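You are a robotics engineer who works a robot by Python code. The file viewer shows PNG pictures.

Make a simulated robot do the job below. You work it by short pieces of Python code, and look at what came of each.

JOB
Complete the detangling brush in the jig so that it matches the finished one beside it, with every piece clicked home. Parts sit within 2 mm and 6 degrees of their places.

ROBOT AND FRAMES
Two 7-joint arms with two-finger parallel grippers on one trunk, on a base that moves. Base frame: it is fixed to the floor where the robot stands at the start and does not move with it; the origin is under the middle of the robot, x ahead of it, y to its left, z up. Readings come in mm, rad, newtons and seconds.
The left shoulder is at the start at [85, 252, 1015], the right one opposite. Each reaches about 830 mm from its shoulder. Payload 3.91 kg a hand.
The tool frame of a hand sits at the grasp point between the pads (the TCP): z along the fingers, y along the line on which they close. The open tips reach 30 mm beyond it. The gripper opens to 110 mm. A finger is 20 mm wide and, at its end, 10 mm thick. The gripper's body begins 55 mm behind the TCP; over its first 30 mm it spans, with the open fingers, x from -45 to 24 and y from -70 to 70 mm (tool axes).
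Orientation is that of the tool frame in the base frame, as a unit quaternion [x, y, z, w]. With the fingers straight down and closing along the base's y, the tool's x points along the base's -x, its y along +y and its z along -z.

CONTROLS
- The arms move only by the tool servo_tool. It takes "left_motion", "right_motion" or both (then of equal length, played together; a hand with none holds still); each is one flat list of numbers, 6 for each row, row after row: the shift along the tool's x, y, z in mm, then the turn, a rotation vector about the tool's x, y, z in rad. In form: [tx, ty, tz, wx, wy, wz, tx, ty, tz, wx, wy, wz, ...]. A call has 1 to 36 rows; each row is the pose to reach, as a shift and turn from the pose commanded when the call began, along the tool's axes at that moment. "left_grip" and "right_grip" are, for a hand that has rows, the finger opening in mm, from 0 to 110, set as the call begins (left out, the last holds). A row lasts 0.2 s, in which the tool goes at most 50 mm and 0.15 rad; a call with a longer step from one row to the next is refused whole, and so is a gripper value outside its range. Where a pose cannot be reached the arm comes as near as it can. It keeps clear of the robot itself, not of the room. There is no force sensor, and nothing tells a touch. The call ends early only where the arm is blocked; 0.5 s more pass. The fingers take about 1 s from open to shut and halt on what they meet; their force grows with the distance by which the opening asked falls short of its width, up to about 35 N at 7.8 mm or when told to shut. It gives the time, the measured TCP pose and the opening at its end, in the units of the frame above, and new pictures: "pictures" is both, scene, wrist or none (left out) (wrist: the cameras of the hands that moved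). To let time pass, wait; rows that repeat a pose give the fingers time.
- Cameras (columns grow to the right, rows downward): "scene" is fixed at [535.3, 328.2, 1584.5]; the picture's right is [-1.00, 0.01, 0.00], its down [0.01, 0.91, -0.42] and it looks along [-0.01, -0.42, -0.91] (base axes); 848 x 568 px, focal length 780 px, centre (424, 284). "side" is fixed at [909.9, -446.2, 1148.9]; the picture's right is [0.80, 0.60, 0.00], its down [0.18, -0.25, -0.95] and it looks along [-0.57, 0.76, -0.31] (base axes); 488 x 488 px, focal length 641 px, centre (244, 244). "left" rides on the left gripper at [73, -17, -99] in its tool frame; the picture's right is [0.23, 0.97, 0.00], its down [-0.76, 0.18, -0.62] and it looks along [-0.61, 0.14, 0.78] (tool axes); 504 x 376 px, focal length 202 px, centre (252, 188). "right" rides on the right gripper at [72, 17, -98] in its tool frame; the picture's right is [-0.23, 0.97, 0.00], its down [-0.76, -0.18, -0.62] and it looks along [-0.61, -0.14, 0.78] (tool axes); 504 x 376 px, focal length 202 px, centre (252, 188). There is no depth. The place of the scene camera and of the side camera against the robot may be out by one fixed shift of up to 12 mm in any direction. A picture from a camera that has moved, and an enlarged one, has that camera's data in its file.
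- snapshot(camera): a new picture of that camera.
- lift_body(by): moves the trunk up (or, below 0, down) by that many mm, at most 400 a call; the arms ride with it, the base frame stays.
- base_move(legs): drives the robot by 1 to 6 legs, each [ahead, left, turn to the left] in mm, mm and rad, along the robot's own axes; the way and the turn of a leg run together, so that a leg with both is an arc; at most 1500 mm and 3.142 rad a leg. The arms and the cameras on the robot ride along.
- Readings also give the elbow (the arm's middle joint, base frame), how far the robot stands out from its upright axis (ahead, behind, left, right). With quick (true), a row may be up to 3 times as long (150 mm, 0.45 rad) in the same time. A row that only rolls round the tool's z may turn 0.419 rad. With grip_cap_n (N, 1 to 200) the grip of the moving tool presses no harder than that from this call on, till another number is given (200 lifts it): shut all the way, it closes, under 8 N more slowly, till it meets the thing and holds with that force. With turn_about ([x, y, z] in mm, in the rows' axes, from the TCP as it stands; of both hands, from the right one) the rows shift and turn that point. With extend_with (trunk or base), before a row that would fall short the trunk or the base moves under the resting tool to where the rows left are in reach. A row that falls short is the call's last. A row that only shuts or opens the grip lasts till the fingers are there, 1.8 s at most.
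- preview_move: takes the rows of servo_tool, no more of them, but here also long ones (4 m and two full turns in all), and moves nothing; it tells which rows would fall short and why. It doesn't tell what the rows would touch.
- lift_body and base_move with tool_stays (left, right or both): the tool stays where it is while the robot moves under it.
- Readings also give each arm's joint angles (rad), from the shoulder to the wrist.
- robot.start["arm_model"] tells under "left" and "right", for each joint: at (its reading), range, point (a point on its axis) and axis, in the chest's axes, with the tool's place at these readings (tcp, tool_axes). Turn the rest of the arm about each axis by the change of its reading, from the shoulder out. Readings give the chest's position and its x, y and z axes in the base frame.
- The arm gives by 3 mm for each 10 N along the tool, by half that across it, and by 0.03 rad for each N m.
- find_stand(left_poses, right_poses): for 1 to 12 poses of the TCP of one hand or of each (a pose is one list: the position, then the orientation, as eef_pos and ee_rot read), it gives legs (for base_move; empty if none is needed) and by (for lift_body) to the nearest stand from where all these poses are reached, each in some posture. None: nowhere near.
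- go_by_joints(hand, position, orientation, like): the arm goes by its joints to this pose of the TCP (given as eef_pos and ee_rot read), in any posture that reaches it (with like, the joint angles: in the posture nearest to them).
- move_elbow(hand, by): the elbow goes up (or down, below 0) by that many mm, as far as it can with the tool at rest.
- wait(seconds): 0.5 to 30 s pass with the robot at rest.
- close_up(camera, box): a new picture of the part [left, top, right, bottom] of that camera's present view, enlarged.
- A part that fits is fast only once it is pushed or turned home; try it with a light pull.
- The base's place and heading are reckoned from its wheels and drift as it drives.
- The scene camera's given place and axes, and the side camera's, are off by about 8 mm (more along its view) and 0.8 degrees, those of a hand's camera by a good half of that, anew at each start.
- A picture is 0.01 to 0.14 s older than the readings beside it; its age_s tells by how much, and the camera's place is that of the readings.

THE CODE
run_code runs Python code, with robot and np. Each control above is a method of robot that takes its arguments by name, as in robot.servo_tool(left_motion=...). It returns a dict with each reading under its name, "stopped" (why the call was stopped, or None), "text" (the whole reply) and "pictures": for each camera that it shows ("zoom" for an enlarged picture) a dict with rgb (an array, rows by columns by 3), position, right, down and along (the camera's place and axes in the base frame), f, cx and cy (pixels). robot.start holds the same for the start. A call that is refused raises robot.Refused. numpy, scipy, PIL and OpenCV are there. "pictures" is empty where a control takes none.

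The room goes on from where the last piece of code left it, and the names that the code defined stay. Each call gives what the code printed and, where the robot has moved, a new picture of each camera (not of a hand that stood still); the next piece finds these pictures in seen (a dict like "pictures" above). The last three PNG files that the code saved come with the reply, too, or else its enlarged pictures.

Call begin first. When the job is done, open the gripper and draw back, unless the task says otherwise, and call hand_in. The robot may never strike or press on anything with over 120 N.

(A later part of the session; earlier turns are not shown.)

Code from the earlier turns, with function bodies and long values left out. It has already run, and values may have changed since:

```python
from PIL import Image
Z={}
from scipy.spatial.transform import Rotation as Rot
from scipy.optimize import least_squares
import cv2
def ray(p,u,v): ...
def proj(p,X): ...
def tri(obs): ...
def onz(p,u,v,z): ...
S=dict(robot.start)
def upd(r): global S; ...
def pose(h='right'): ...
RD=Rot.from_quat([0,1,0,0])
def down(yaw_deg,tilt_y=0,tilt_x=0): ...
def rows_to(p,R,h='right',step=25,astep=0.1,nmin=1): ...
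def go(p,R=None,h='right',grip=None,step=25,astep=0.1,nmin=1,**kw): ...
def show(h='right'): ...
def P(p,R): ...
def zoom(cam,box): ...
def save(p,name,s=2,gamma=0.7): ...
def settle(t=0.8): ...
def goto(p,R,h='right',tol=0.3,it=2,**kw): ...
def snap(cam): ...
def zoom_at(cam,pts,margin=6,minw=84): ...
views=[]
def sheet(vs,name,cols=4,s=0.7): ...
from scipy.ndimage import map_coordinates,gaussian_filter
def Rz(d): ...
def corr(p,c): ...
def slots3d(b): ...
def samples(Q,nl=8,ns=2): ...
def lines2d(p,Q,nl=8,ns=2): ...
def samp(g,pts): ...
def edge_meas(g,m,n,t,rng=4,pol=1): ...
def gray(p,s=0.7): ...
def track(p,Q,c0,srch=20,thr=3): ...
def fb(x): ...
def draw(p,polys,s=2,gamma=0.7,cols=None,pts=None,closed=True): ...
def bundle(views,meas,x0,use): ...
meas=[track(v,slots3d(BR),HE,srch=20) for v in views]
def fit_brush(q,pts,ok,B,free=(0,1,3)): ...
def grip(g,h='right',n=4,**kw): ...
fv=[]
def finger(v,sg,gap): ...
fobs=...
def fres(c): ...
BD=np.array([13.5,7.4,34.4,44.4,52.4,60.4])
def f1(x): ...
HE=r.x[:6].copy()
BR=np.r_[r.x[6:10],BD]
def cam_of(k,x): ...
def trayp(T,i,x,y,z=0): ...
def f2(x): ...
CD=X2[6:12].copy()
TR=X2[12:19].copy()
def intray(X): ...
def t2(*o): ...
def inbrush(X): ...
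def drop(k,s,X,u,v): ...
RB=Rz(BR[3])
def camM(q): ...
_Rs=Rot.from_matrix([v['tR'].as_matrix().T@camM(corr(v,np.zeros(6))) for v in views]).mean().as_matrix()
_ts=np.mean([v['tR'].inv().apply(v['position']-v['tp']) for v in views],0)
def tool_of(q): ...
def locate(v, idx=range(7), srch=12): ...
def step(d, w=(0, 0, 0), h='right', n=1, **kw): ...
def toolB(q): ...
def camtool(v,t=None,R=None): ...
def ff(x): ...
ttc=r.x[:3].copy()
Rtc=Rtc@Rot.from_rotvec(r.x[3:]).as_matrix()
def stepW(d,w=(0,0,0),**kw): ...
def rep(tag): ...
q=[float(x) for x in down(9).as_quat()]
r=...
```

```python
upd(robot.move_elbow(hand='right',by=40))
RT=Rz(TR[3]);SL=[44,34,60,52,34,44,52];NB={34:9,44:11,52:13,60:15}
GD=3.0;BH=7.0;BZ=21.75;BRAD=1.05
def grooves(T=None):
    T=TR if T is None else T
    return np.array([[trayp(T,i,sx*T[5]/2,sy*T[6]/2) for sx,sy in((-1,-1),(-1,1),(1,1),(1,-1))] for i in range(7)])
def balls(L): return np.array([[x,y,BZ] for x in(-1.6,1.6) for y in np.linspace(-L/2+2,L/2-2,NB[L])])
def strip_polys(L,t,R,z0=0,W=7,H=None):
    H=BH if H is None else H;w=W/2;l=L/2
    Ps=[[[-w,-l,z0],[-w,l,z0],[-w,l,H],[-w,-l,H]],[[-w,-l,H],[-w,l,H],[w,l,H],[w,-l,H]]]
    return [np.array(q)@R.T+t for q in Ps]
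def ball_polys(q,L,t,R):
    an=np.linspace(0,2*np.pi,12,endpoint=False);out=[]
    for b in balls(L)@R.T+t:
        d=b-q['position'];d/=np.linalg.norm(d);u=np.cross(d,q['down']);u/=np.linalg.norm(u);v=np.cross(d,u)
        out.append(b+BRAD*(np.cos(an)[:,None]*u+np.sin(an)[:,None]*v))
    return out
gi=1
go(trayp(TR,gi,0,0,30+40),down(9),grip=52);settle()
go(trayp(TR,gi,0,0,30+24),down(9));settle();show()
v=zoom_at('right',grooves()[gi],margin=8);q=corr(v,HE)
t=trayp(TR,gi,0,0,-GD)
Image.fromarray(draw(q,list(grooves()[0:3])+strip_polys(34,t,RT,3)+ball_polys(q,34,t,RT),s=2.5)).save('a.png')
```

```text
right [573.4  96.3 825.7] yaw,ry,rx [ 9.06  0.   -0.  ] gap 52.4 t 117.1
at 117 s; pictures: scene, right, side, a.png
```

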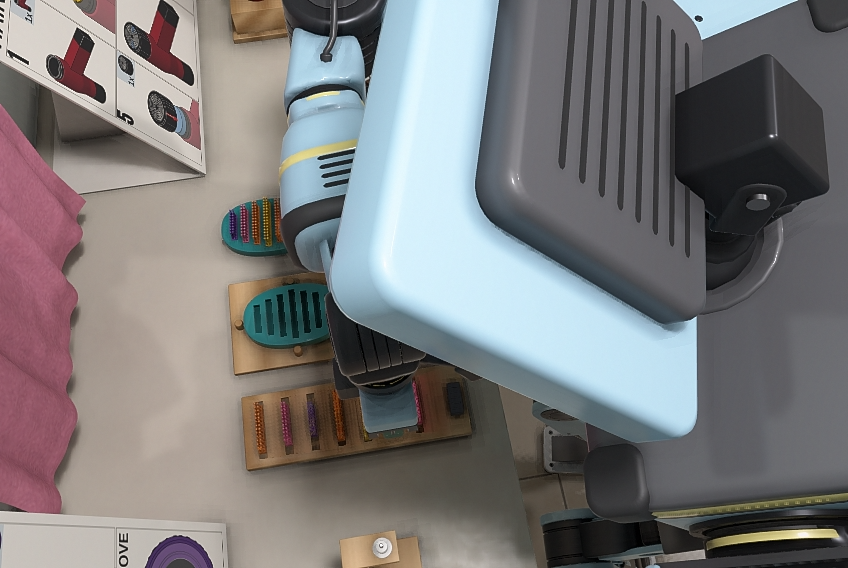

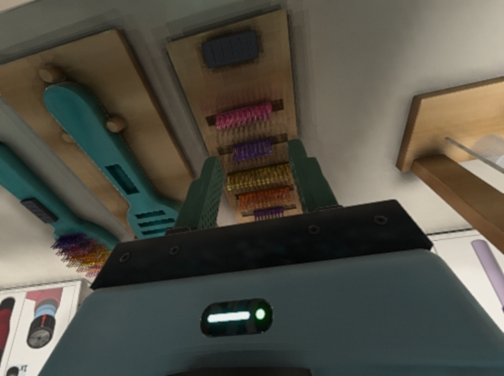

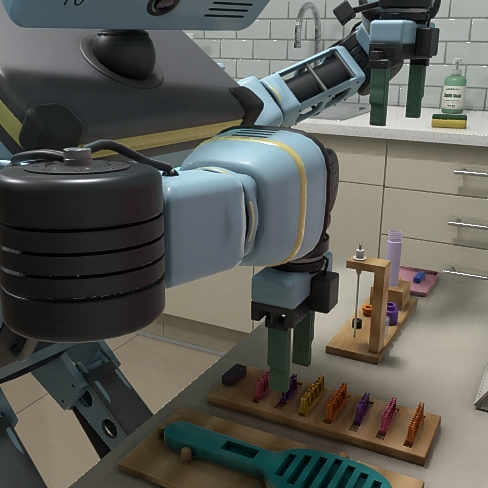

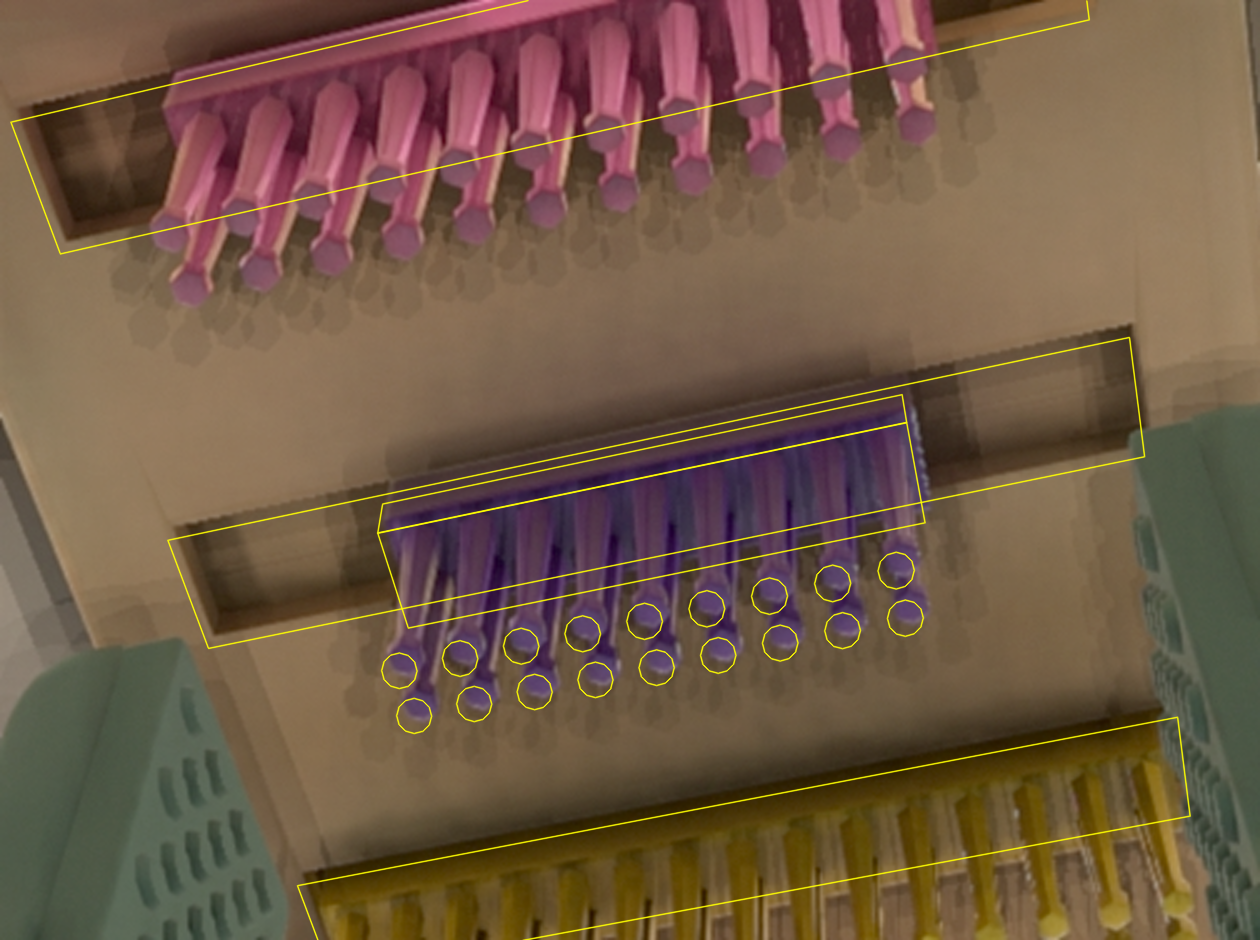

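```python
def lab(v,wl=0.6):
    a=(255*(v['rgb']/255.)**0.7).astype(np.uint8)
    a=cv2.cvtColor(a.astype(np.float32)/255,cv2.COLOR_RGB2Lab);a[...,0]*=wl
    return [gaussian_filter(a[...,k],0.7) for k in range(3)]
def gmag(ch,p,n,h=.75): return np.sqrt(sum((samp(g,p+h*n)-samp(g,p-h*n))**2 for g in ch))
def edge_c(ch,m,n,rng,along=(-1,0,1)):
    t=np.stack([-n[:,1],n[:,0]],1);s=np.arange(-rng,rng+.01,.25)
    d=[0]*len(ch)
    for k in along:
        base=m[:,None]+k*t[:,None]+s[None,:,None]*n[:,None]
        for j,g in enumerate(ch): d[j]=d[j]+(samp(g,base+.75*n[:,None])-samp(g,base-.75*n[:,None]))/len(along)
    prof=np.sqrt(sum(x**2 for x in d))
    i=prof.argmax(1);ok=(i>0)&(i<len(s)-1);i=np.clip(i,1,len(s)-2);ar=np.arange(len(i))
    y0,y1,y2=prof[ar,i-1],prof[ar,i],prof[ar,i+1]
    off=s[i]+.25*np.clip(.5*(y0-y2)/(y0-2*y1+y2-1e-9),-1,1);pts=m+off[:,None]*n
    ok&=(pts[:,0]>3)&(pts[:,0]<ch[0].shape[1]-3)&(pts[:,1]>3)&(pts[:,1]<ch[0].shape[0]-3)
    return pts,y1,ok
def segf(q,segs):
    M=[];N=[]
    for A,B,k in segs:
        ts=np.linspace(0,1,k)[:,None];m=proj(q,A+(B-A)*ts);t=m[-1]-m[0];t/=np.linalg.norm(t)
        M.append(m);N.append(np.tile([t[1],-t[0]],(k,1)))
    return np.vstack(M),np.vstack(N)
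def ballf(q,L,t,R,rows=(1,),angs=(-75,-50,-25,0,25,50,75)):
    B=balls(L).reshape(2,-1,3)[list(rows)].reshape(-1,3)@R.T+t
    c=proj(q,B);u=proj(q,B+R[:,2])-c;a0=np.arctan2(u[:,1],u[:,0])
    rad=BRAD*q['f']/((B-q['position'])@q['along'])
    a=a0[:,None]+np.radians(angs);n=np.stack([np.cos(a),np.sin(a)],-1)
    return (c[:,None]+rad[:,None,None]*n).reshape(-1,2),n.reshape(-1,2)
def gfit(ch,feat,x0,sig,srch=10,thr=1.0,rngs=(4,2.5,2),xs=None):
    x0=np.array(x0,float);sig=np.array(sig,float);m,n=feat(x0);best=(-1,0,0);ch2=[gaussian_filter(g,.8) for g in ch]
    for dx in range(-srch,srch+1):
        for dy in range(-srch,srch+1):
            sc=np.sqrt(gmag(ch2,m+[dx,dy],n,1.2)).sum()
            if sc>best[0]: best=(sc,dx,dy)
    sh=np.array(best[1:]);x=x0.copy()
    for rng in rngs:
        m,n=feat(x);pts,st,ok=edge_c(ch,m+sh,n,rng);ok&=st>thr;sh=0
        def f(x):
            m,n=feat(x);e=((pts-m)*n).sum(1)[ok]/.5
            return np.r_[np.sign(e)*np.sqrt(2*np.log1p(e*e/2)),(x-x0)/sig]
        r=least_squares(f,x,x_scale=sig);x=r.x
    m,n=feat(x);e=((pts-m)*n).sum(1)
    return x,dict(n=int(ok.sum()),of=len(ok),med=round(float(np.median(abs(e[ok]))),2),pts=pts[ok],e=e,ok=ok)
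present=[True]*7
def loc_tray(v,idx):
    q0=corr(v,HE);segs=[];w=TR[5]/2;l=TR[6]/2
    for i in idx:
        a=SL[i]/2+1.5 if present[i] else 0
        for sy in(-1,1):
            segs.append((trayp(TR,i,-w+1,sy*l),trayp(TR,i,w-1,sy*l),6))
            if l-a>3:
                k=max(2,int((l-a)/1.5))
                segs.append((trayp(TR,i,-w,sy*(l-.7)),trayp(TR,i,-w,sy*a),k))
                if l-a>5: segs.append((trayp(TR,i,w,sy*(l-.7)),trayp(TR,i,w,sy*(a+2)),k))
    def cam(x): q=dict(q0);q['position']=q0['position']+x;return q
    x,info=gfit(lab(v),lambda x:segf(cam(x),segs),[0,0,0],[.7,.7,.7],srch=12,thr=.6)
    return cam(x),x,info
def loc_strip_tray(q,i):
    L=SL[i];t0=trayp(TR,i,0,0,-GD)
    def ps(x): return t0+RT@x[:3],RT@Rot.from_rotvec(np.radians(x[3:6])).as_matrix()
    x,info=gfit(lab(q),lambda x:ballf(q,L,*ps(x)),np.zeros(6),[.6,1,.1,.05,.05,.7],srch=7)
    return x,ps(x),info
def tipT(q):
    p,R=tool_of(q);return intray(p+R@[0,0,30]),np.degrees(Rot.from_matrix(RT.T@R@RD.as_matrix().T).as_rotvec())
def brief(i): return {k:i[k] for k in('n','of','med')}
q,x,i1=loc_tray(v,[0,1]);xs,(t,R),i2=loc_strip_tray(q,1)
print(x,brief(i1),xs,brief(i2),tipT(q))
Image.fromarray(draw(q,list(grooves()[0:3])+strip_polys(34,t,R,3)+ball_polys(q,34,t,R),s=2,pts=np.vstack([i1['pts'],i2['pts']]))).save('a.png')
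```

```text
[ 0.54 -0.35  0.69] {'n': 63, 'of': 76, 'med': 0.16} [ 0.12  0.06 -0.06  0.    0.   -0.02] {'n': 63, 'of': 63, 'med': 0.16} (array([-56.32,   1.77,  26.68]), array([0.01, 0.05, 0.12]))
at 117 s; pictures: a.png
```

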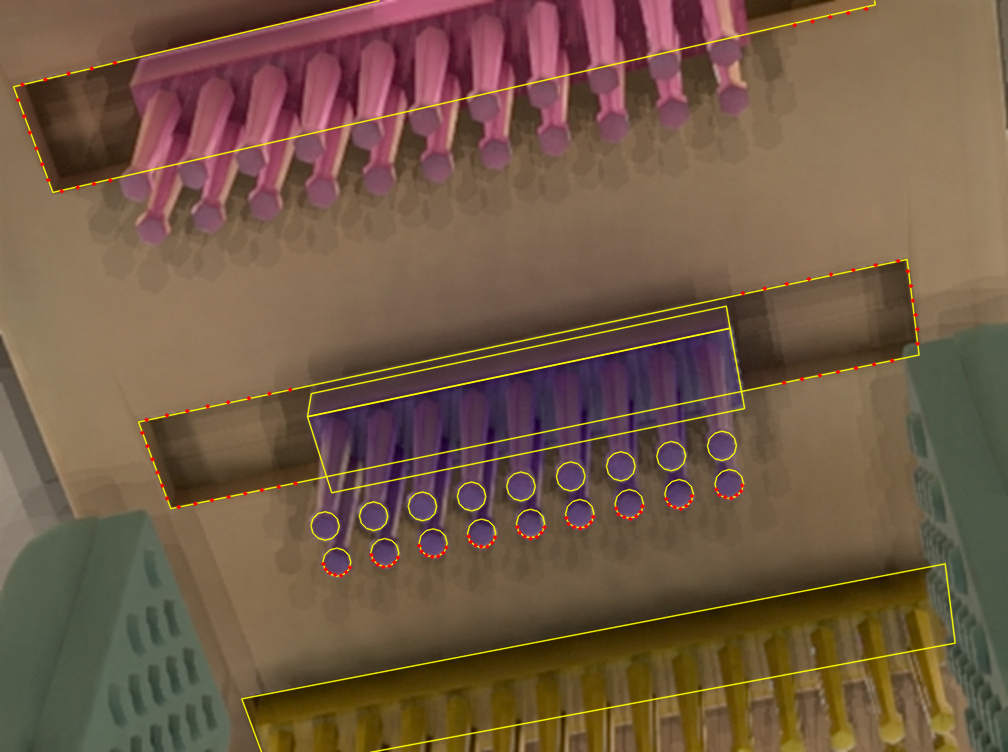

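```python
def look_tray(i):
    v=zoom_at('right',grooves()[i]+[0,0,0],margin=8)
    q,x,i1=loc_tray(v,[j for j in(i-1,i) if j>=0]);xs,(t,R),i2=loc_strip_tray(q,i)
    tp,e=tipT(q);tp=tp-[(i-3)*TR[4],0,0]
    print('tip',tp,e,'strip',xs[[0,1,2,5]],'cam',x,brief(i1),brief(i2))
    return q,tp,e,xs,t,R,i1,i2
def sidez(pts,margin=10,minw=82):
    return corr(zoom_at('side',pts,margin=margin,minw=minw),CD)
def fingers_w(q,gap):
    p,R=tool_of(q);out=[]
    for sg in(-1,1):
        y=sg*gap/2;out.append(np.array([[10,y,30],[-10,y,30],[-10,y+sg*10,30],[10,y+sg*10,30]])@R.T+p)
    return out
step([0.3,-1.8,-20],n=3);settle(.6)
q,tp,e,xs,t,R,i1,i2=look_tray(1)
step([-tp[0],-tp[1],1.5-tp[2]],n=2);settle(.6)
q,tp,e,xs,t,R,i1,i2=look_tray(1)
s=sidez(grooves()[1])
A=draw(q,list(grooves()[0:3])+strip_polys(34,t,R,3)+ball_polys(q,34,t,R),s=1.6,pts=np.vstack([i1['pts'],i2['pts']]))
B=draw(s,list(grooves()[0:3])+fingers_w(q,S['right_finger_gap']),s=1.6)
def hcat(ims,name):
    H=max(i.shape[0] for i in ims);Image.fromarray(np.hstack([np.pad(i,((0,H-i.shape[0]),(0,0),(0,0))) for i in ims])).save(name+'.png')
hcat([A,B],'a')
```

```text
tip [-0.22 -0.36  7.8 ] [ 0.03 -0.02  0.13] strip [ 0.09  0.07 -0.06  0.02] cam [-0.91 -0.22 -0.27] {'n': 55, 'of': 76, 'med': 0.28} {'n': 63, 'of': 63, 'med': 0.22}
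tip [-0.29 -0.6   2.63] [0.   0.03 0.09] strip [ 0.1  -0.38 -0.01 -0.06] cam [ 0.06  0.66 -0.08] {'n': 45, 'of': 76, 'med': 0.45} {'n': 63, 'of': 63, 'med': 0.18}
at 120 s; pictures: scene, right, side, a.png
```

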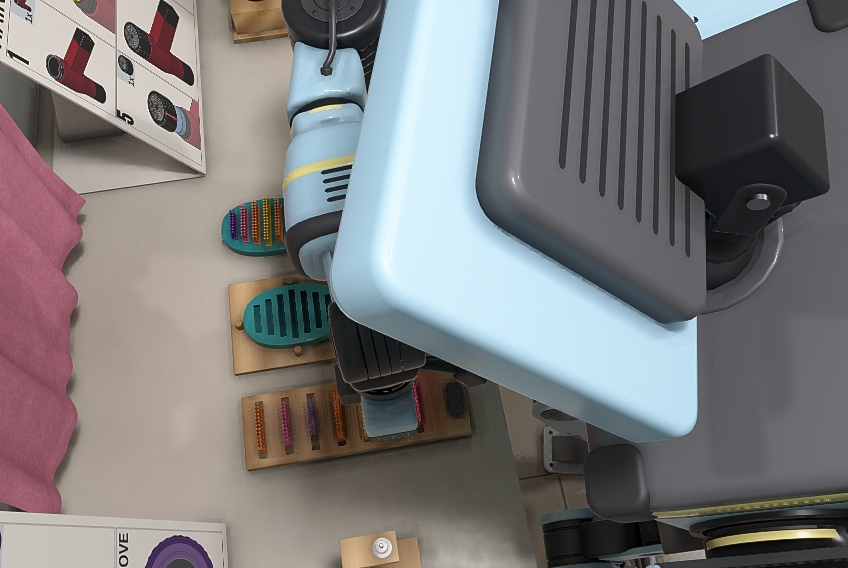

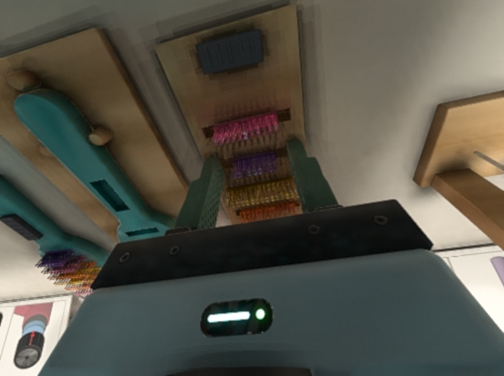

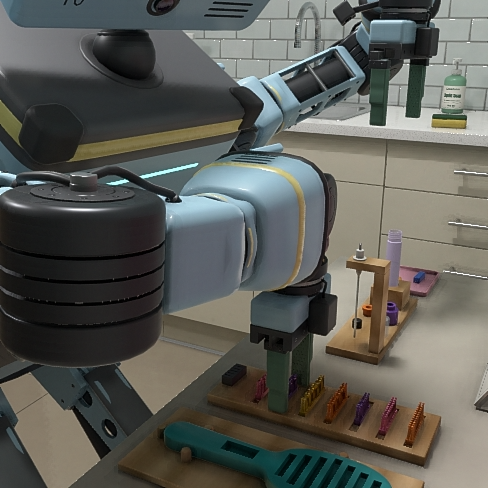

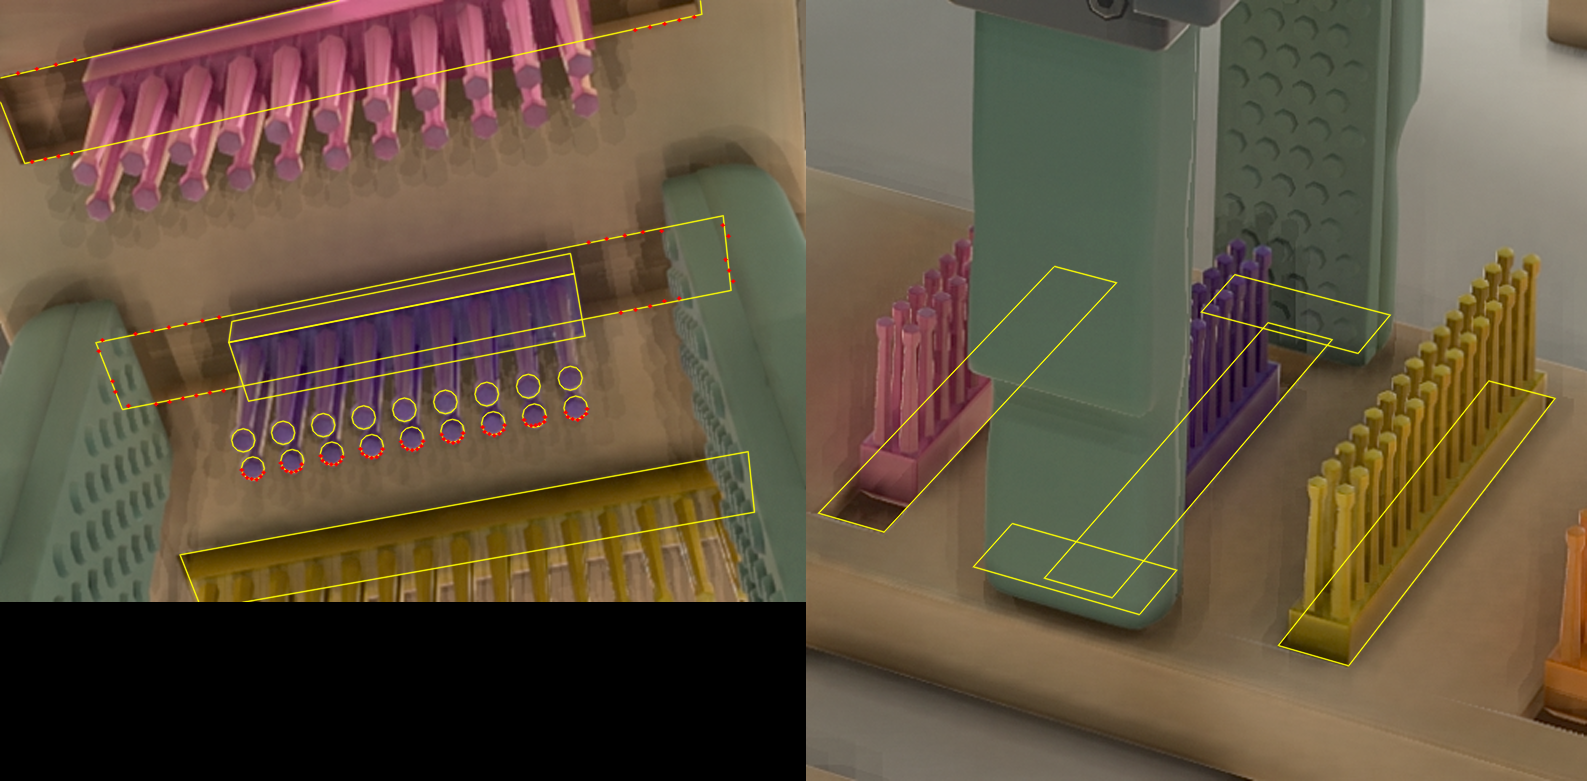

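```python
def f3(x):
    Q=slots3d(np.r_[x[6:10],BD*x[10]]);res=[]
    for i in range(14):
        pts,ok=meas[i][:2];d=x[13+6*i:19+6*i];q=corr(corr(views[i],x[:6]),d);q['f']=q['f']*x[11]
        u=(pts-[q['cx'],q['cy']])/q['f'];pp=u*(1+x[12]*(u*u).sum(1)[:,None])*q['f']+[q['cx'],q['cy']]
        m,n,t=lines2d(q,Q); res.append(((pp-m)*n).sum(1)[ok]/.25);res+= [d[:3]/.6,d[3:]/.001]
    return np.concatenate(res)
r=least_squares(f3,np.r_[HE,BR[:4],1,1,0,np.zeros(84)],x_scale=np.r_[[1,1,1,.005,.005,.005],[1,1,1,.3],.005,.005,.01,[1,1,1,.005,.005,.005]*14],max_nfev=20)
np.set_printoptions(precision=4);print(r.x[:3],np.degrees(r.x[3:6]),r.x[6:13]);print(np.sqrt(np.diag(np.linalg.inv(r.jac.T@r.jac)))[:13]);np.set_printoptions(precision=2)
s=sidez(grooves()[1],margin=0,minw=60)
im=draw(s,fingers_w(q,S['right_finger_gap']),s=2.5);Image.fromarray(im).save('a.png');print(pose()[0],tool_of(q)[0])
```

```text
[ -1.4919   1.1521 -12.3724] [-0.129  -0.185   0.2558] [683.3934 -14.0948 782.6892   8.4923   1.0015   0.9963  -0.0005]
[0.4999 1.0351 1.5394 0.0004 0.0027 0.0032 0.3475 0.3468 1.6975 0.2378 0.0065 0.0021 0.0022]
[573.5  94.3 802.6] [573.42  94.38 803.4 ]
at 120 s; pictures: a.png
```

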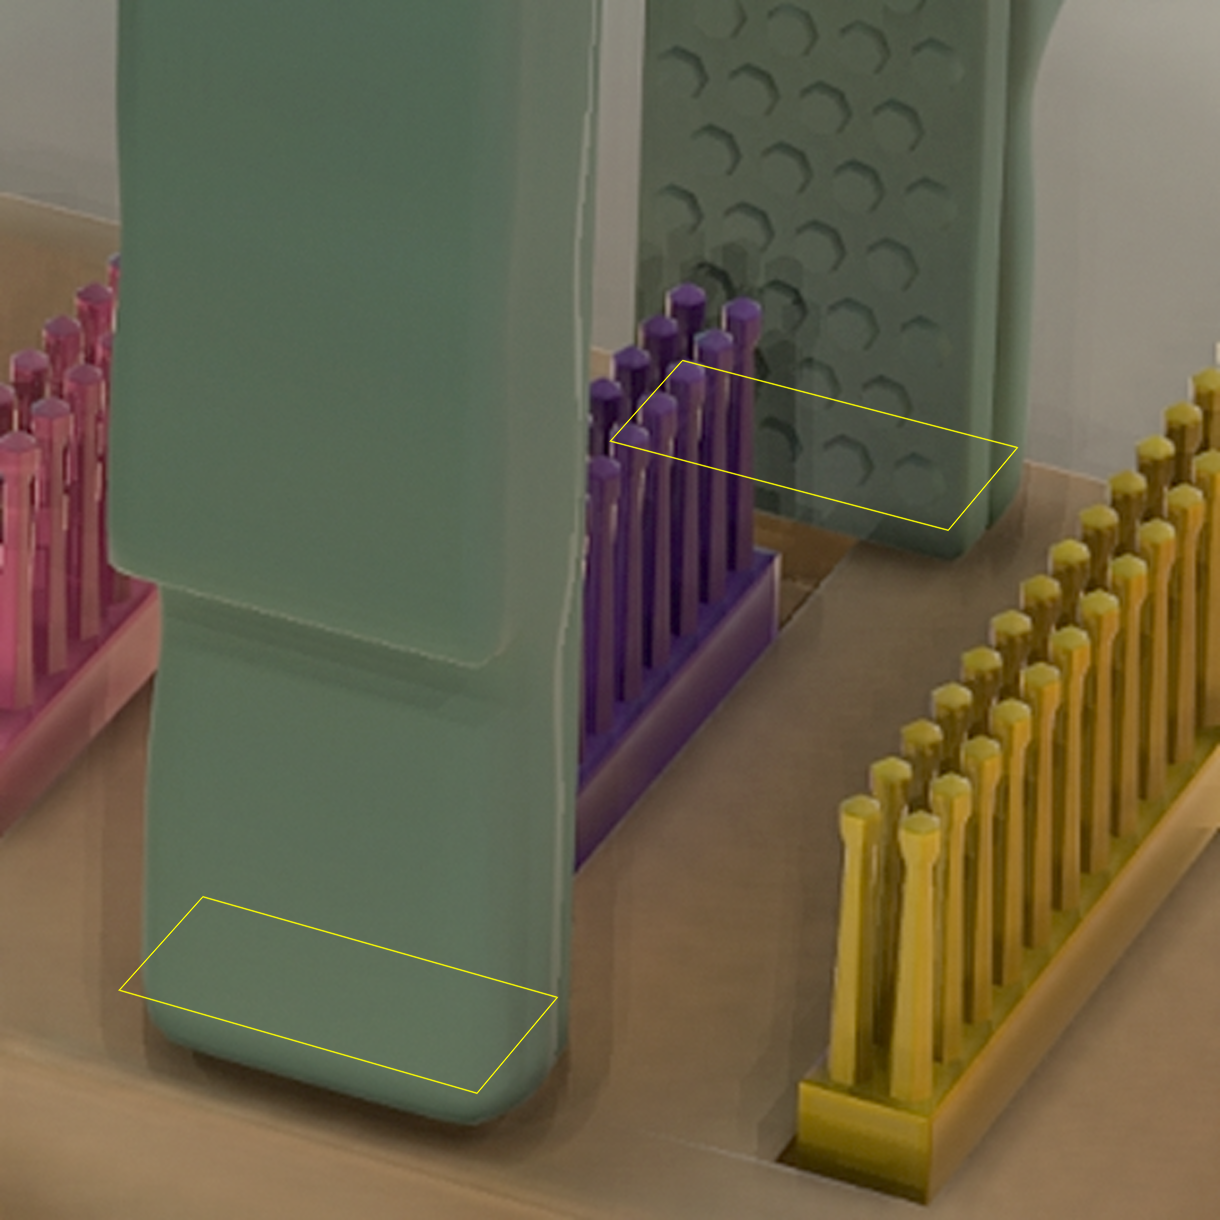

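```python
ttc=ttc-2.5*np.array([-.5,-.1,.86])
def look_tray(i,pr=True):
    v=zoom_at('right',np.vstack([grooves()[i],grooves()[max(i-1,0)]]),margin=5)
    q,x,i1=loc_tray(v,[j for j in(i-1,i) if j>=0]);xs,(t,R),i2=loc_strip_tray(q,i)
    tp,e=tipT(q);tp=tp-[(i-3)*TR[4],0,0]
    if pr: print('tip',tp,e,'strip',xs[[0,1,2,5]],'cam',x,brief(i1),brief(i2))
    return q,tp,e,xs,t,R,i1,i2
step([-.5,0.5,1.2]);settle(.6)
q,tp,e,xs,t,R,i1,i2=look_tray(1)
grip(0,n=7,grip_cap_n=20);settle(.5);print('gap',S['right_finger_gap'])
q,tp,e,xs,t,R,i1,i2=look_tray(1)
pt,Rt=tool_of(q);SH=(Rt.T@(t-pt),Rt.T@R);print('strip in tool',SH[0])
s1=sidez(grooves()[1],margin=0,minw=70)
A=draw(s1,fingers_w(q,S['right_finger_gap']),s=1.4)
step([0,0,6],n=3);step([0,0,24],n=3);settle(.6);print('gap',S['right_finger_gap'])
def zoom_hand(L):
    p,R=pose();return zoom_at('right',p+R.apply([[0,-L/2-4,34],[0,L/2+4,34],[0,-L/2-4,10],[0,L/2+4,10]]),margin=8)
v=zoom_hand(34);qt=camtool(v)
B=draw(qt,strip_polys(34,*SH)+ball_polys(qt,34,*SH),s=1.8)
hcat([B,A],'a')
p,R=pose();save(sidez([p+[0,0,-30]],margin=0,minw=70),'b',s=1.6)
```

```text
tip [-0.   -0.14  0.4 ] [0.01 0.04 0.12] strip [ 0.09  0.13 -0.03  0.03] cam [0.91 0.13 1.35] {'n': 60, 'of': 76, 'med': 0.23} {'n': 63, 'of': 63, 'med': 0.23}
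gap 33.0
tip [ 0.81 -0.27  0.65] [ 0.1  -0.06 -0.26] strip [ 0.3  -0.43  0.01  0.33] cam [-1.21 -0.5  -0.4 ] {'n': 48, 'of': 76, 'med': 0.27} {'n': 36, 'of': 63, 'med': 0.16}
strip in tool [ 0.51 -0.17 33.63]
gap 33.0
at 127 s; pictures: scene, right, side, a.png, b.png
```

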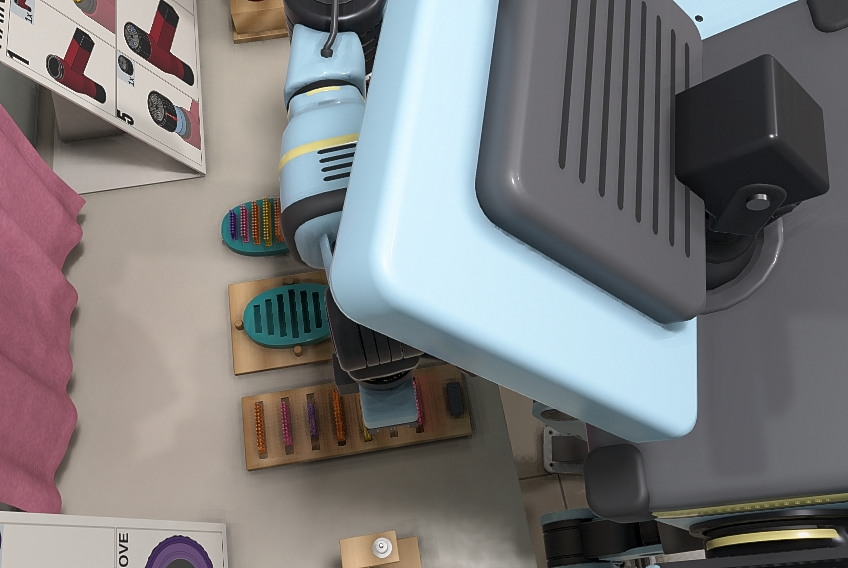

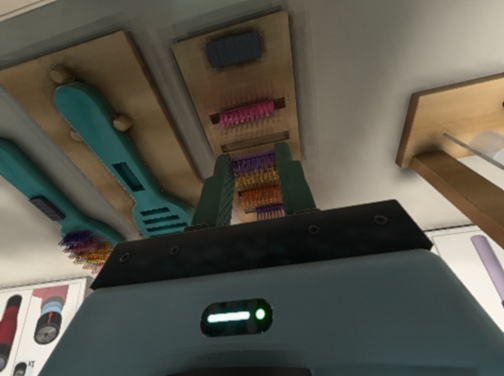

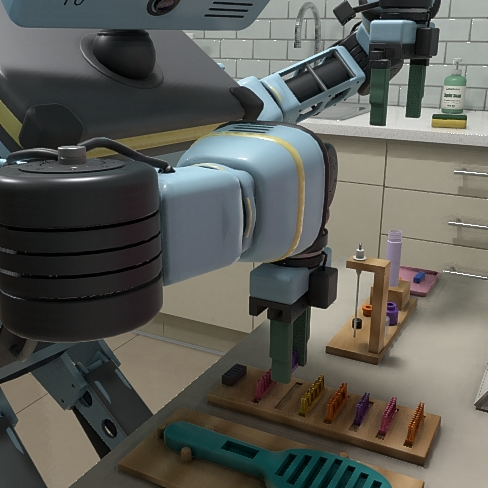

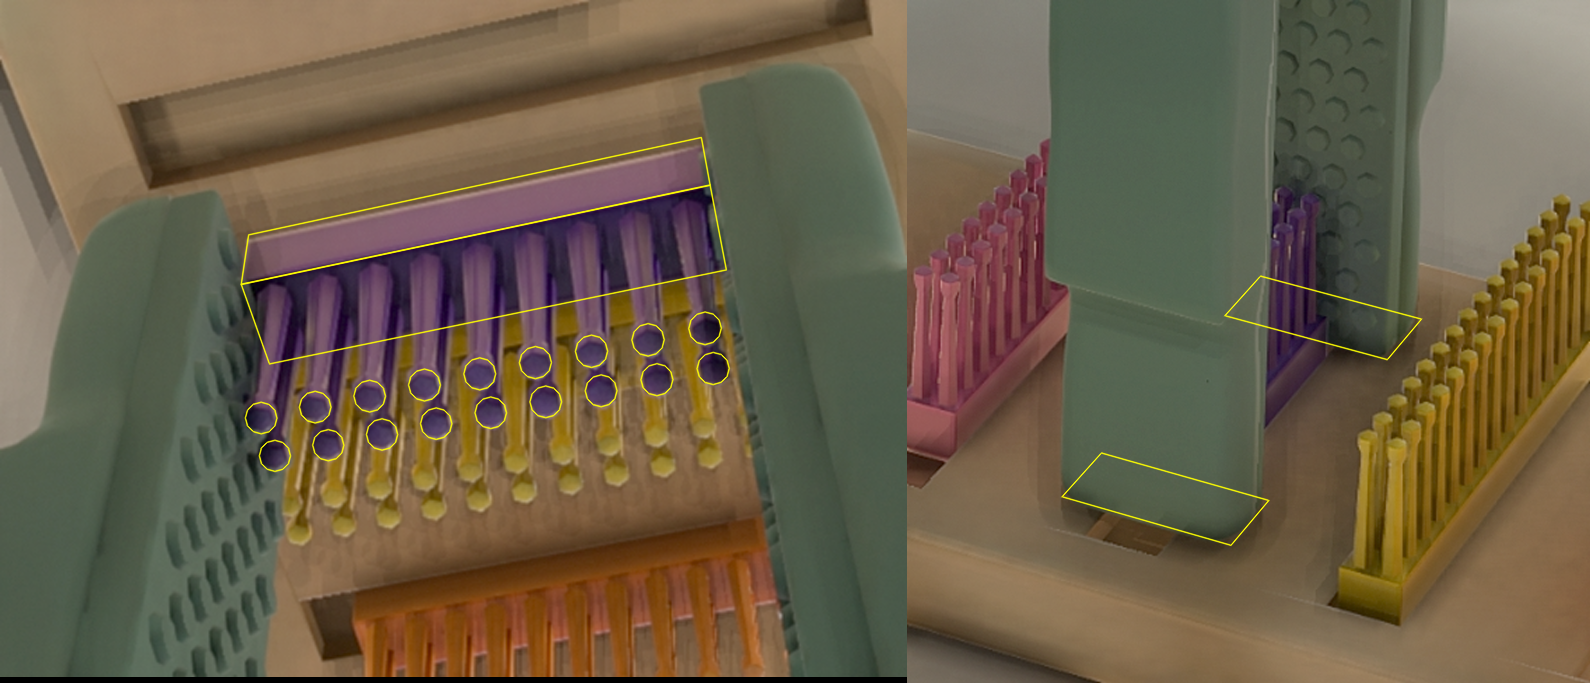

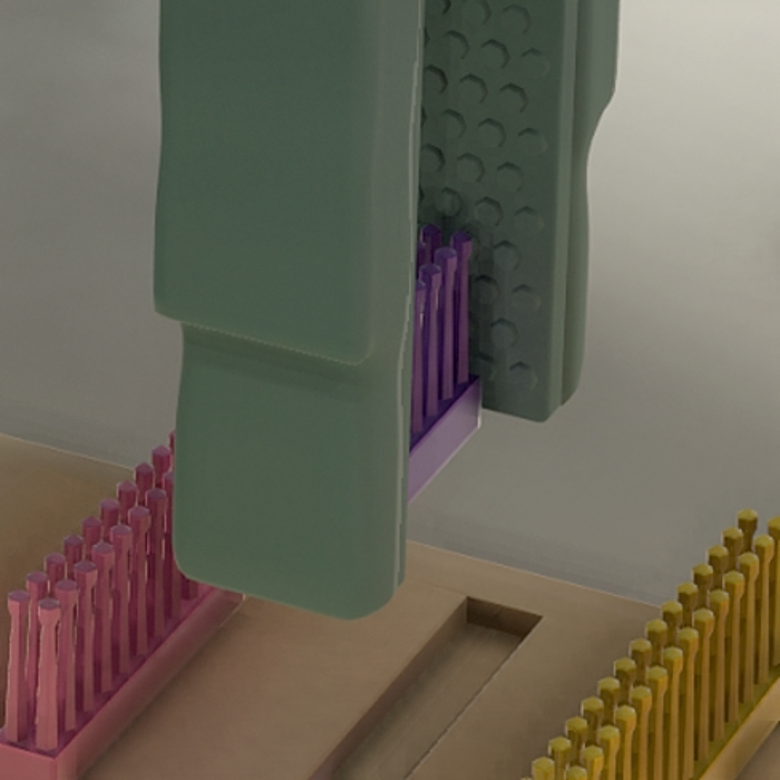

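```python
GD=2.5;BH=6.5;BZ=21.25;present[1]=False
SH=(SH[0]+SH[1]@[0,0,.5],SH[1])
def stripfeat(q,L,t,R,bottom=True):
    l=L/2-2.5;P_=lambda x,y,z:t+R@[x,y,z];segs=[(P_(-3.5,-l,BH),P_(-3.5,l,BH),24)]
    if bottom: segs.append((P_(-3.5,-l,0.1),P_(-3.5,l,0.1),24))
    m,n=segf(q,segs);m2,n2=ballf(q,L,t,R)
    return np.vstack([m,m2]),np.vstack([n,n2])
def fit_hand(v,L,S0,bottom=True,sig=(1,.5,.25,.5,2,1),srch=4):
    qt=camtool(v)
    def ps(x): return S0[0]+S0[1]@x[:3],S0[1]@Rot.from_rotvec(np.radians(x[3:6])).as_matrix()
    x,info=gfit(lab(v),lambda x:stripfeat(qt,L,*ps(x),bottom),np.zeros(6),sig,srch=srch,rngs=(3,2,2))
    return ps(x),x,info
def slotc(i): return BR[:3]+RB@[(i-3)*13.5,0,0]
filled=[False]*7
def occl(q,pts,polys):
    mask=np.zeros(q['rgb'].shape[:2],np.uint8)
    for P_ in polys: cv2.fillConvexPoly(mask,cv2.convexHull(np.round(proj(q,P_)).astype(np.int32)),1)
    mask=cv2.dilate(mask,np.ones((9,9),np.uint8));u=np.round(pts).astype(int)
    ins=(u[:,0]>4)&(u[:,0]<mask.shape[1]-4)&(u[:,1]>4)&(u[:,1]<mask.shape[0]-4)
    vis=np.zeros(len(pts),bool);vis[ins]=mask[u[ins,1],u[ins,0]]==0;return vis
def box(lo,hi): return np.array([[x,y,z] for x in(lo[0],hi[0]) for y in(lo[1],hi[1]) for z in(lo[2],hi[2])],float)
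SLOTL=[34,44,52,60,52,44,34]
PADS=np.array([[-105.2,-7.2,0],[-105.2,7.2,0],[-70.8,7.2,0],[-70.8,-7.2,0]])
def occluders(q,held):
    p,R=tool_of(q);g=S['right_finger_gap']/2-.5;O=[]
    for sg in(-1,1):
        O.append(box([-10.5,sg*g,0],[10.5,sg*(g+11),30.5])@R.T+p);O.append(box([-11,sg*g,-50],[11,sg*(g+17),3])@R.T+p)
    if held is not None:
        L,(t,Rs)=held;O.append((box([-3.5,-L/2,0],[3.5,L/2,23])@Rs.T+t)@R.T+p)
    for i in range(7):
        if filled[i]: O.append(box([-4,-SLOTL[i]/2,0],[4,SLOTL[i]/2,20])@RB.T+slotc(i))
    return O
padfilled=False
def loc_brush(v,held=None,srch=14,sig=None):
    q0=corr(v,HE);segs=[];Q=list(slots3d(BR))
    Qs=[Q[i] for i in range(7) if not filled[i]]+([] if padfilled or not USEPAD else[PADS@RB.T+BR[:3]])
    for c in Qs:
        for k in range(4):
            A,B=c[k],c[(k+1)%4];l=np.linalg.norm(B-A);d=(B-A)/l
            segs.append((A+d*.8,B-d*.8,int(l/(2 if l>20 else .8))))
    fs=[i for i in range(7) if filled[i] and i in SEAT]
    def feat0(q):
        m,n=segf(q,segs)
        for i in fs:
            m2,n2=ballf(q,SLOTL[i],SEAT[i],RB,angs=(-60,-20,20,60));m=np.vstack([m,m2]);n=np.vstack([n,n2])
        return m,n
    m,n=segf(q0,segs);vis=occl(q0,m,occluders(q0,held))
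    m,n=feat0(q0);O=occluders(q0,held);nO=4+(held is not None)
    vis=np.r_[vis,occl(q0,m[len(vis):],O[:nO])]
    def cam(x):
        q=corr(q0,np.r_[0,0,0,x[3:]]);q['position']=q0['position']+x[:3];return q
    def feat(x): m,n=feat0(cam(x));return m[vis],n[vis]
    x,info=gfit(lab(v,1),feat,np.zeros(6),[1,1,1,.0008,.0008,.0008] if sig is None else sig,srch=srch,thr=1.)
    return cam(x),x,info
SEAT={};USEPAD=False
def look_ins(si,bottom=True,pr=True,S0=None,wide=True):
    global SH
    L=SLOTL[si];p,R=pose()
    v=zoom_hand(L);Sn,xh,ih=fit_hand(v,L,SH if S0 is None else S0,bottom)
    vb=zoom_at('right',np.vstack([slots3d(BR)[max(0,si-3):si+4].reshape(-1,3),p+R.apply([0,0,34])]),margin=4) if wide else v
    q,xb,ib=loc_brush(vb,(L,Sn))
    pt,Rt=tool_of(q);t=pt+Rt@Sn[0];Rs=Rt@Sn[1]
    rel=RB.T@(t-slotc(si));ang=np.degrees(Rot.from_matrix(RB.T@Rs).as_rotvec())
    if pr: print('strip rel',rel,'ang',ang,'| inhand',xh,ih['med'],'| cam',xb[:3],ib['n'],ib['med'])
    qz=dict(v);qz.update({k:q[k] for k in('position','right','down','along')})
    return dict(rel=rel,ang=ang,q=q,qz=qz,t=t,R=Rs,Sn=Sn,ih=ih,ib=ib,L=L,si=si)
def pic_ins(o,name='a',side=True):
    q=o['qz'];L=o['L'];Q=slots3d(BR)
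    A=draw(q,[Q[o['si']]]+strip_polys(L,o['t'],o['R'])+ball_polys(q,L,o['t'],o['R'])[NB[L]:],s=1.7,cols=[(255,0,0)]+[(255,255,0)]*40)
    if side:
        s=sidez([slotc(o['si'])+RB@[0,5,5]],margin=0,minw=82)
        B=draw(s,[Q[o['si']],np.array([[3.5,-L/2,0],[3.5,L/2,0],[3.5,L/2,BH],[3.5,-L/2,BH]])@o['R'].T+o['t']],s=1.35,cols=[(255,0,0),(255,255,0)])
        hcat([A,B],name)
    else: hcat([A],name)
step([0,0,15],n=2)
go(slotc(0)+[0,0,33+35],down(9));settle()
go(slotc(0)+[0,0,33+10],down(9));settle()
o=look_ins(0);pic_ins(o)
Image.fromarray(draw(o['q'],slots3d(BR),s=1.5,pts=o['ib']['pts'])).save('b.png')
```

```text
strip rel [-0.02 -0.67  7.17] ang [ 0.08 -0.89  0.53] | inhand [ 0.07  0.07  0.17  0.07 -1.   -0.29] 0.27 | cam [-0.47 -0.79  0.45] 99 0.12
at 132 s; pictures: scene, right, side, a.png, b.png
```

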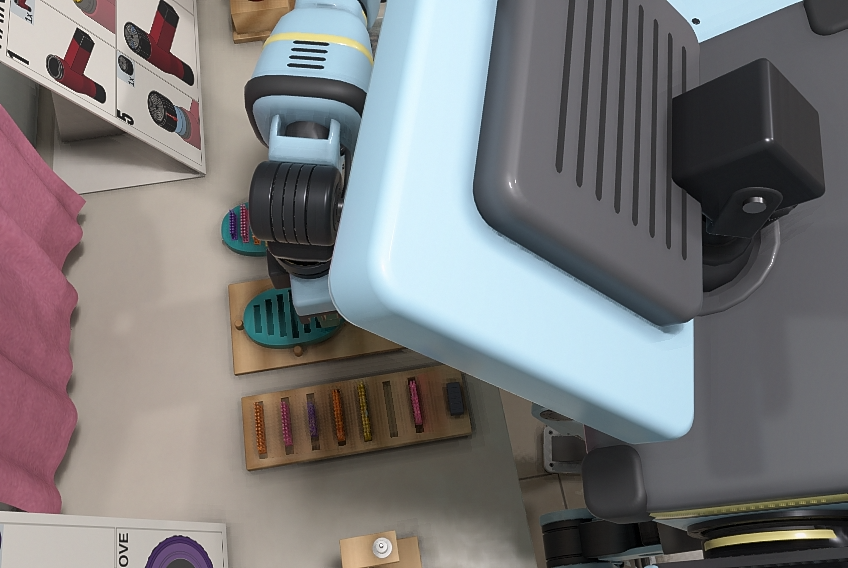

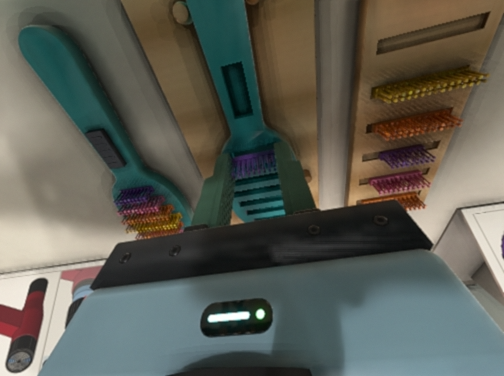

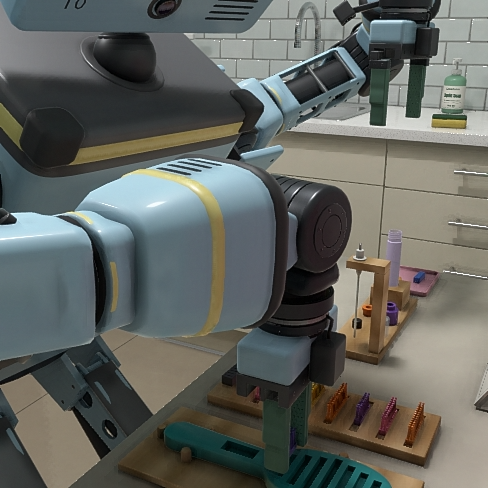

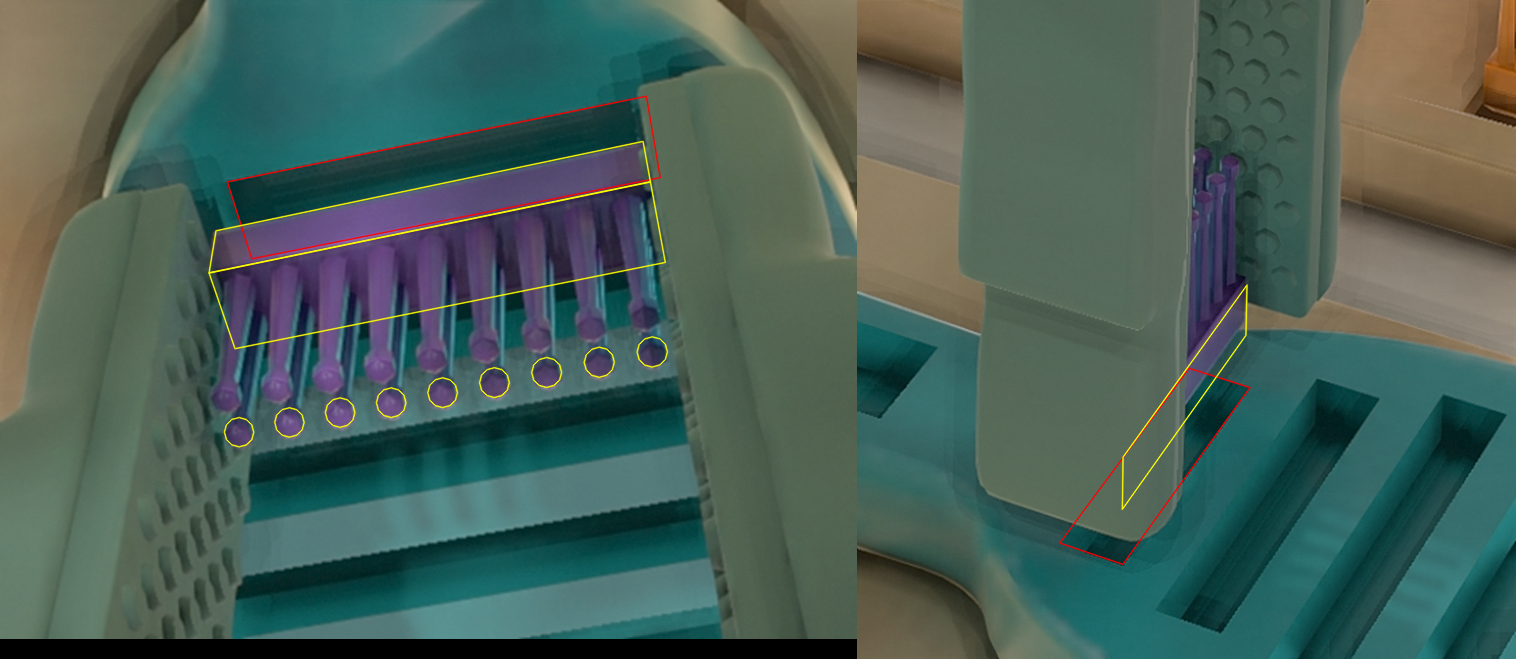

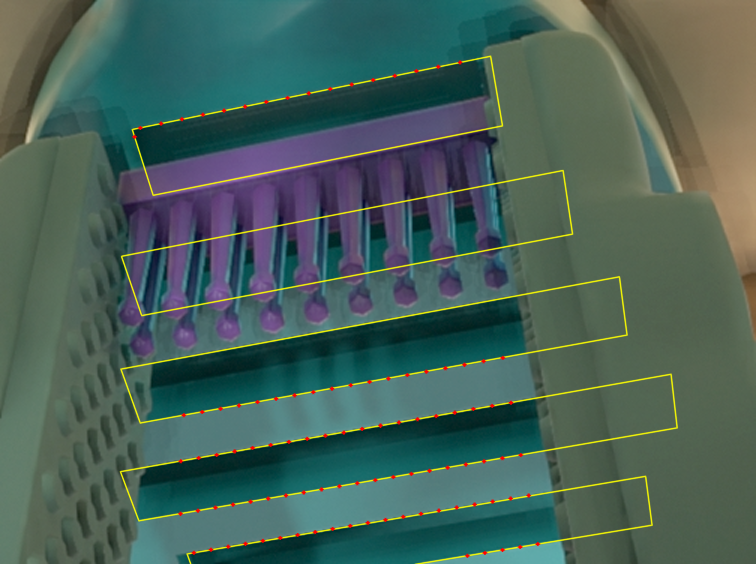

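```python
SH=o['Sn']
step([0,0,20],n=2);go(slotc(6)+RB@[5,0,33+35],down(9));settle()
va=zoom_at('right',slots3d(BR),margin=3);vp=zoom_at('right',PADS@RB.T+BR[:3],margin=8)
q,x,i=loc_brush(va,(34,SH),sig=[1,1,1,.002,.002,.002]);print(x,brief(i))
def same(v,q): z=dict(v);z.update({k:q[k] for k in('position','right','down','along')});return z
def rectsegs(c,st=1.):
    segs=[]
    for k in range(4):
        A,B=c[k],c[(k+1)%4];l=np.linalg.norm(B-A);d=(B-A)/l;segs.append((A+d*.8,B-d*.8,int(l/st)))
    return segs
def padrect(x): return np.array([[x[0]+sx*x[2]/2,x[1]+sy*x[3]/2,x[4]] for sx,sy in((-1,-1),(-1,1),(1,1),(1,-1))])
qp=same(vp,q)
xp,ip=gfit(lab(vp,1),lambda x:segf(qp,rectsegs(padrect(x)@RB.T+BR[:3])),[-88,0,34.4,14.4,0],[1,1,1,1,.01]);print(xp,brief(ip))
hcat([draw(q,slots3d(BR),s=1.3,pts=i['pts']),draw(qp,[padrect(xp)@RB.T+BR[:3]],s=1.3,pts=ip['pts'])],'a')
# side camera refinement on slots + pocket (start pictures)
def fs(x):
    return [corr(Z[k],x) for k in('s1','s2','s3')]
chs=[lab(Z[k],1) for k in('s1','s2','s3')]
allsegs=sum([rectsegs(c,1.5) for c in list(slots3d(BR))+[padrect(xp)@RB.T+BR[:3]]],[])
x=CD.copy()
for rng in(3,2):
    ob=[]
    for qq,ch in zip(fs(x),chs):
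        m,n=segf(qq,allsegs);pts,st,ok=edge_c(ch,m,n,rng);ob.append((pts,ok&(st>1.5)))
    def f(xx):
        res=[(xx-CD)[:3]/3,(xx-CD)[3:]/.002]
        for qq,(pts,ok) in zip(fs(xx),ob):
            m,n=segf(qq,allsegs);res.append(((pts-m)*n).sum(1)[ok]/.5)
        return np.concatenate(res)
    r=least_squares(f,x,loss='cauchy',x_scale=[1,1,1,.002,.002,.002]);x=r.x
print(CD[:3],np.degrees(CD[3:]),x[:3],np.degrees(x[3:]),np.median(abs(r.fun))*.5);CD2=x.copy()
print(proj(corr(Z['s2'],CD),slotc(3)),proj(corr(Z['s2'],CD2),slotc(3)))
```

```text
[-0.15  0.75  0.64 -0.   -0.    0.  ] {'n': 446, 'of': 446, 'med': 0.07}
numpy/_core/fromnumeric.py:3860: RuntimeWarning: Mean of empty slice.
  return _methods._mean(a, axis=axis, dtype=dtype,
numpy/_core/_methods.py:144: RuntimeWarning: invalid value encountered in scalar divide
  ret = ret.dtype.type(ret / rcount)
[-88.    0.   34.4  14.4   0. ] {'n': 0, 'of': 96, 'med': nan}
[-1.39 -3.58  3.96] [ 0.23  0.14 -0.43] [-1.32 -4.57  5.  ] [ 0.11  0.14 -0.44] 0.1410141306307602
[ 48.27 451.53] [ 48.25 451.93]
at 135 s; pictures: scene, right, side, a.png
```

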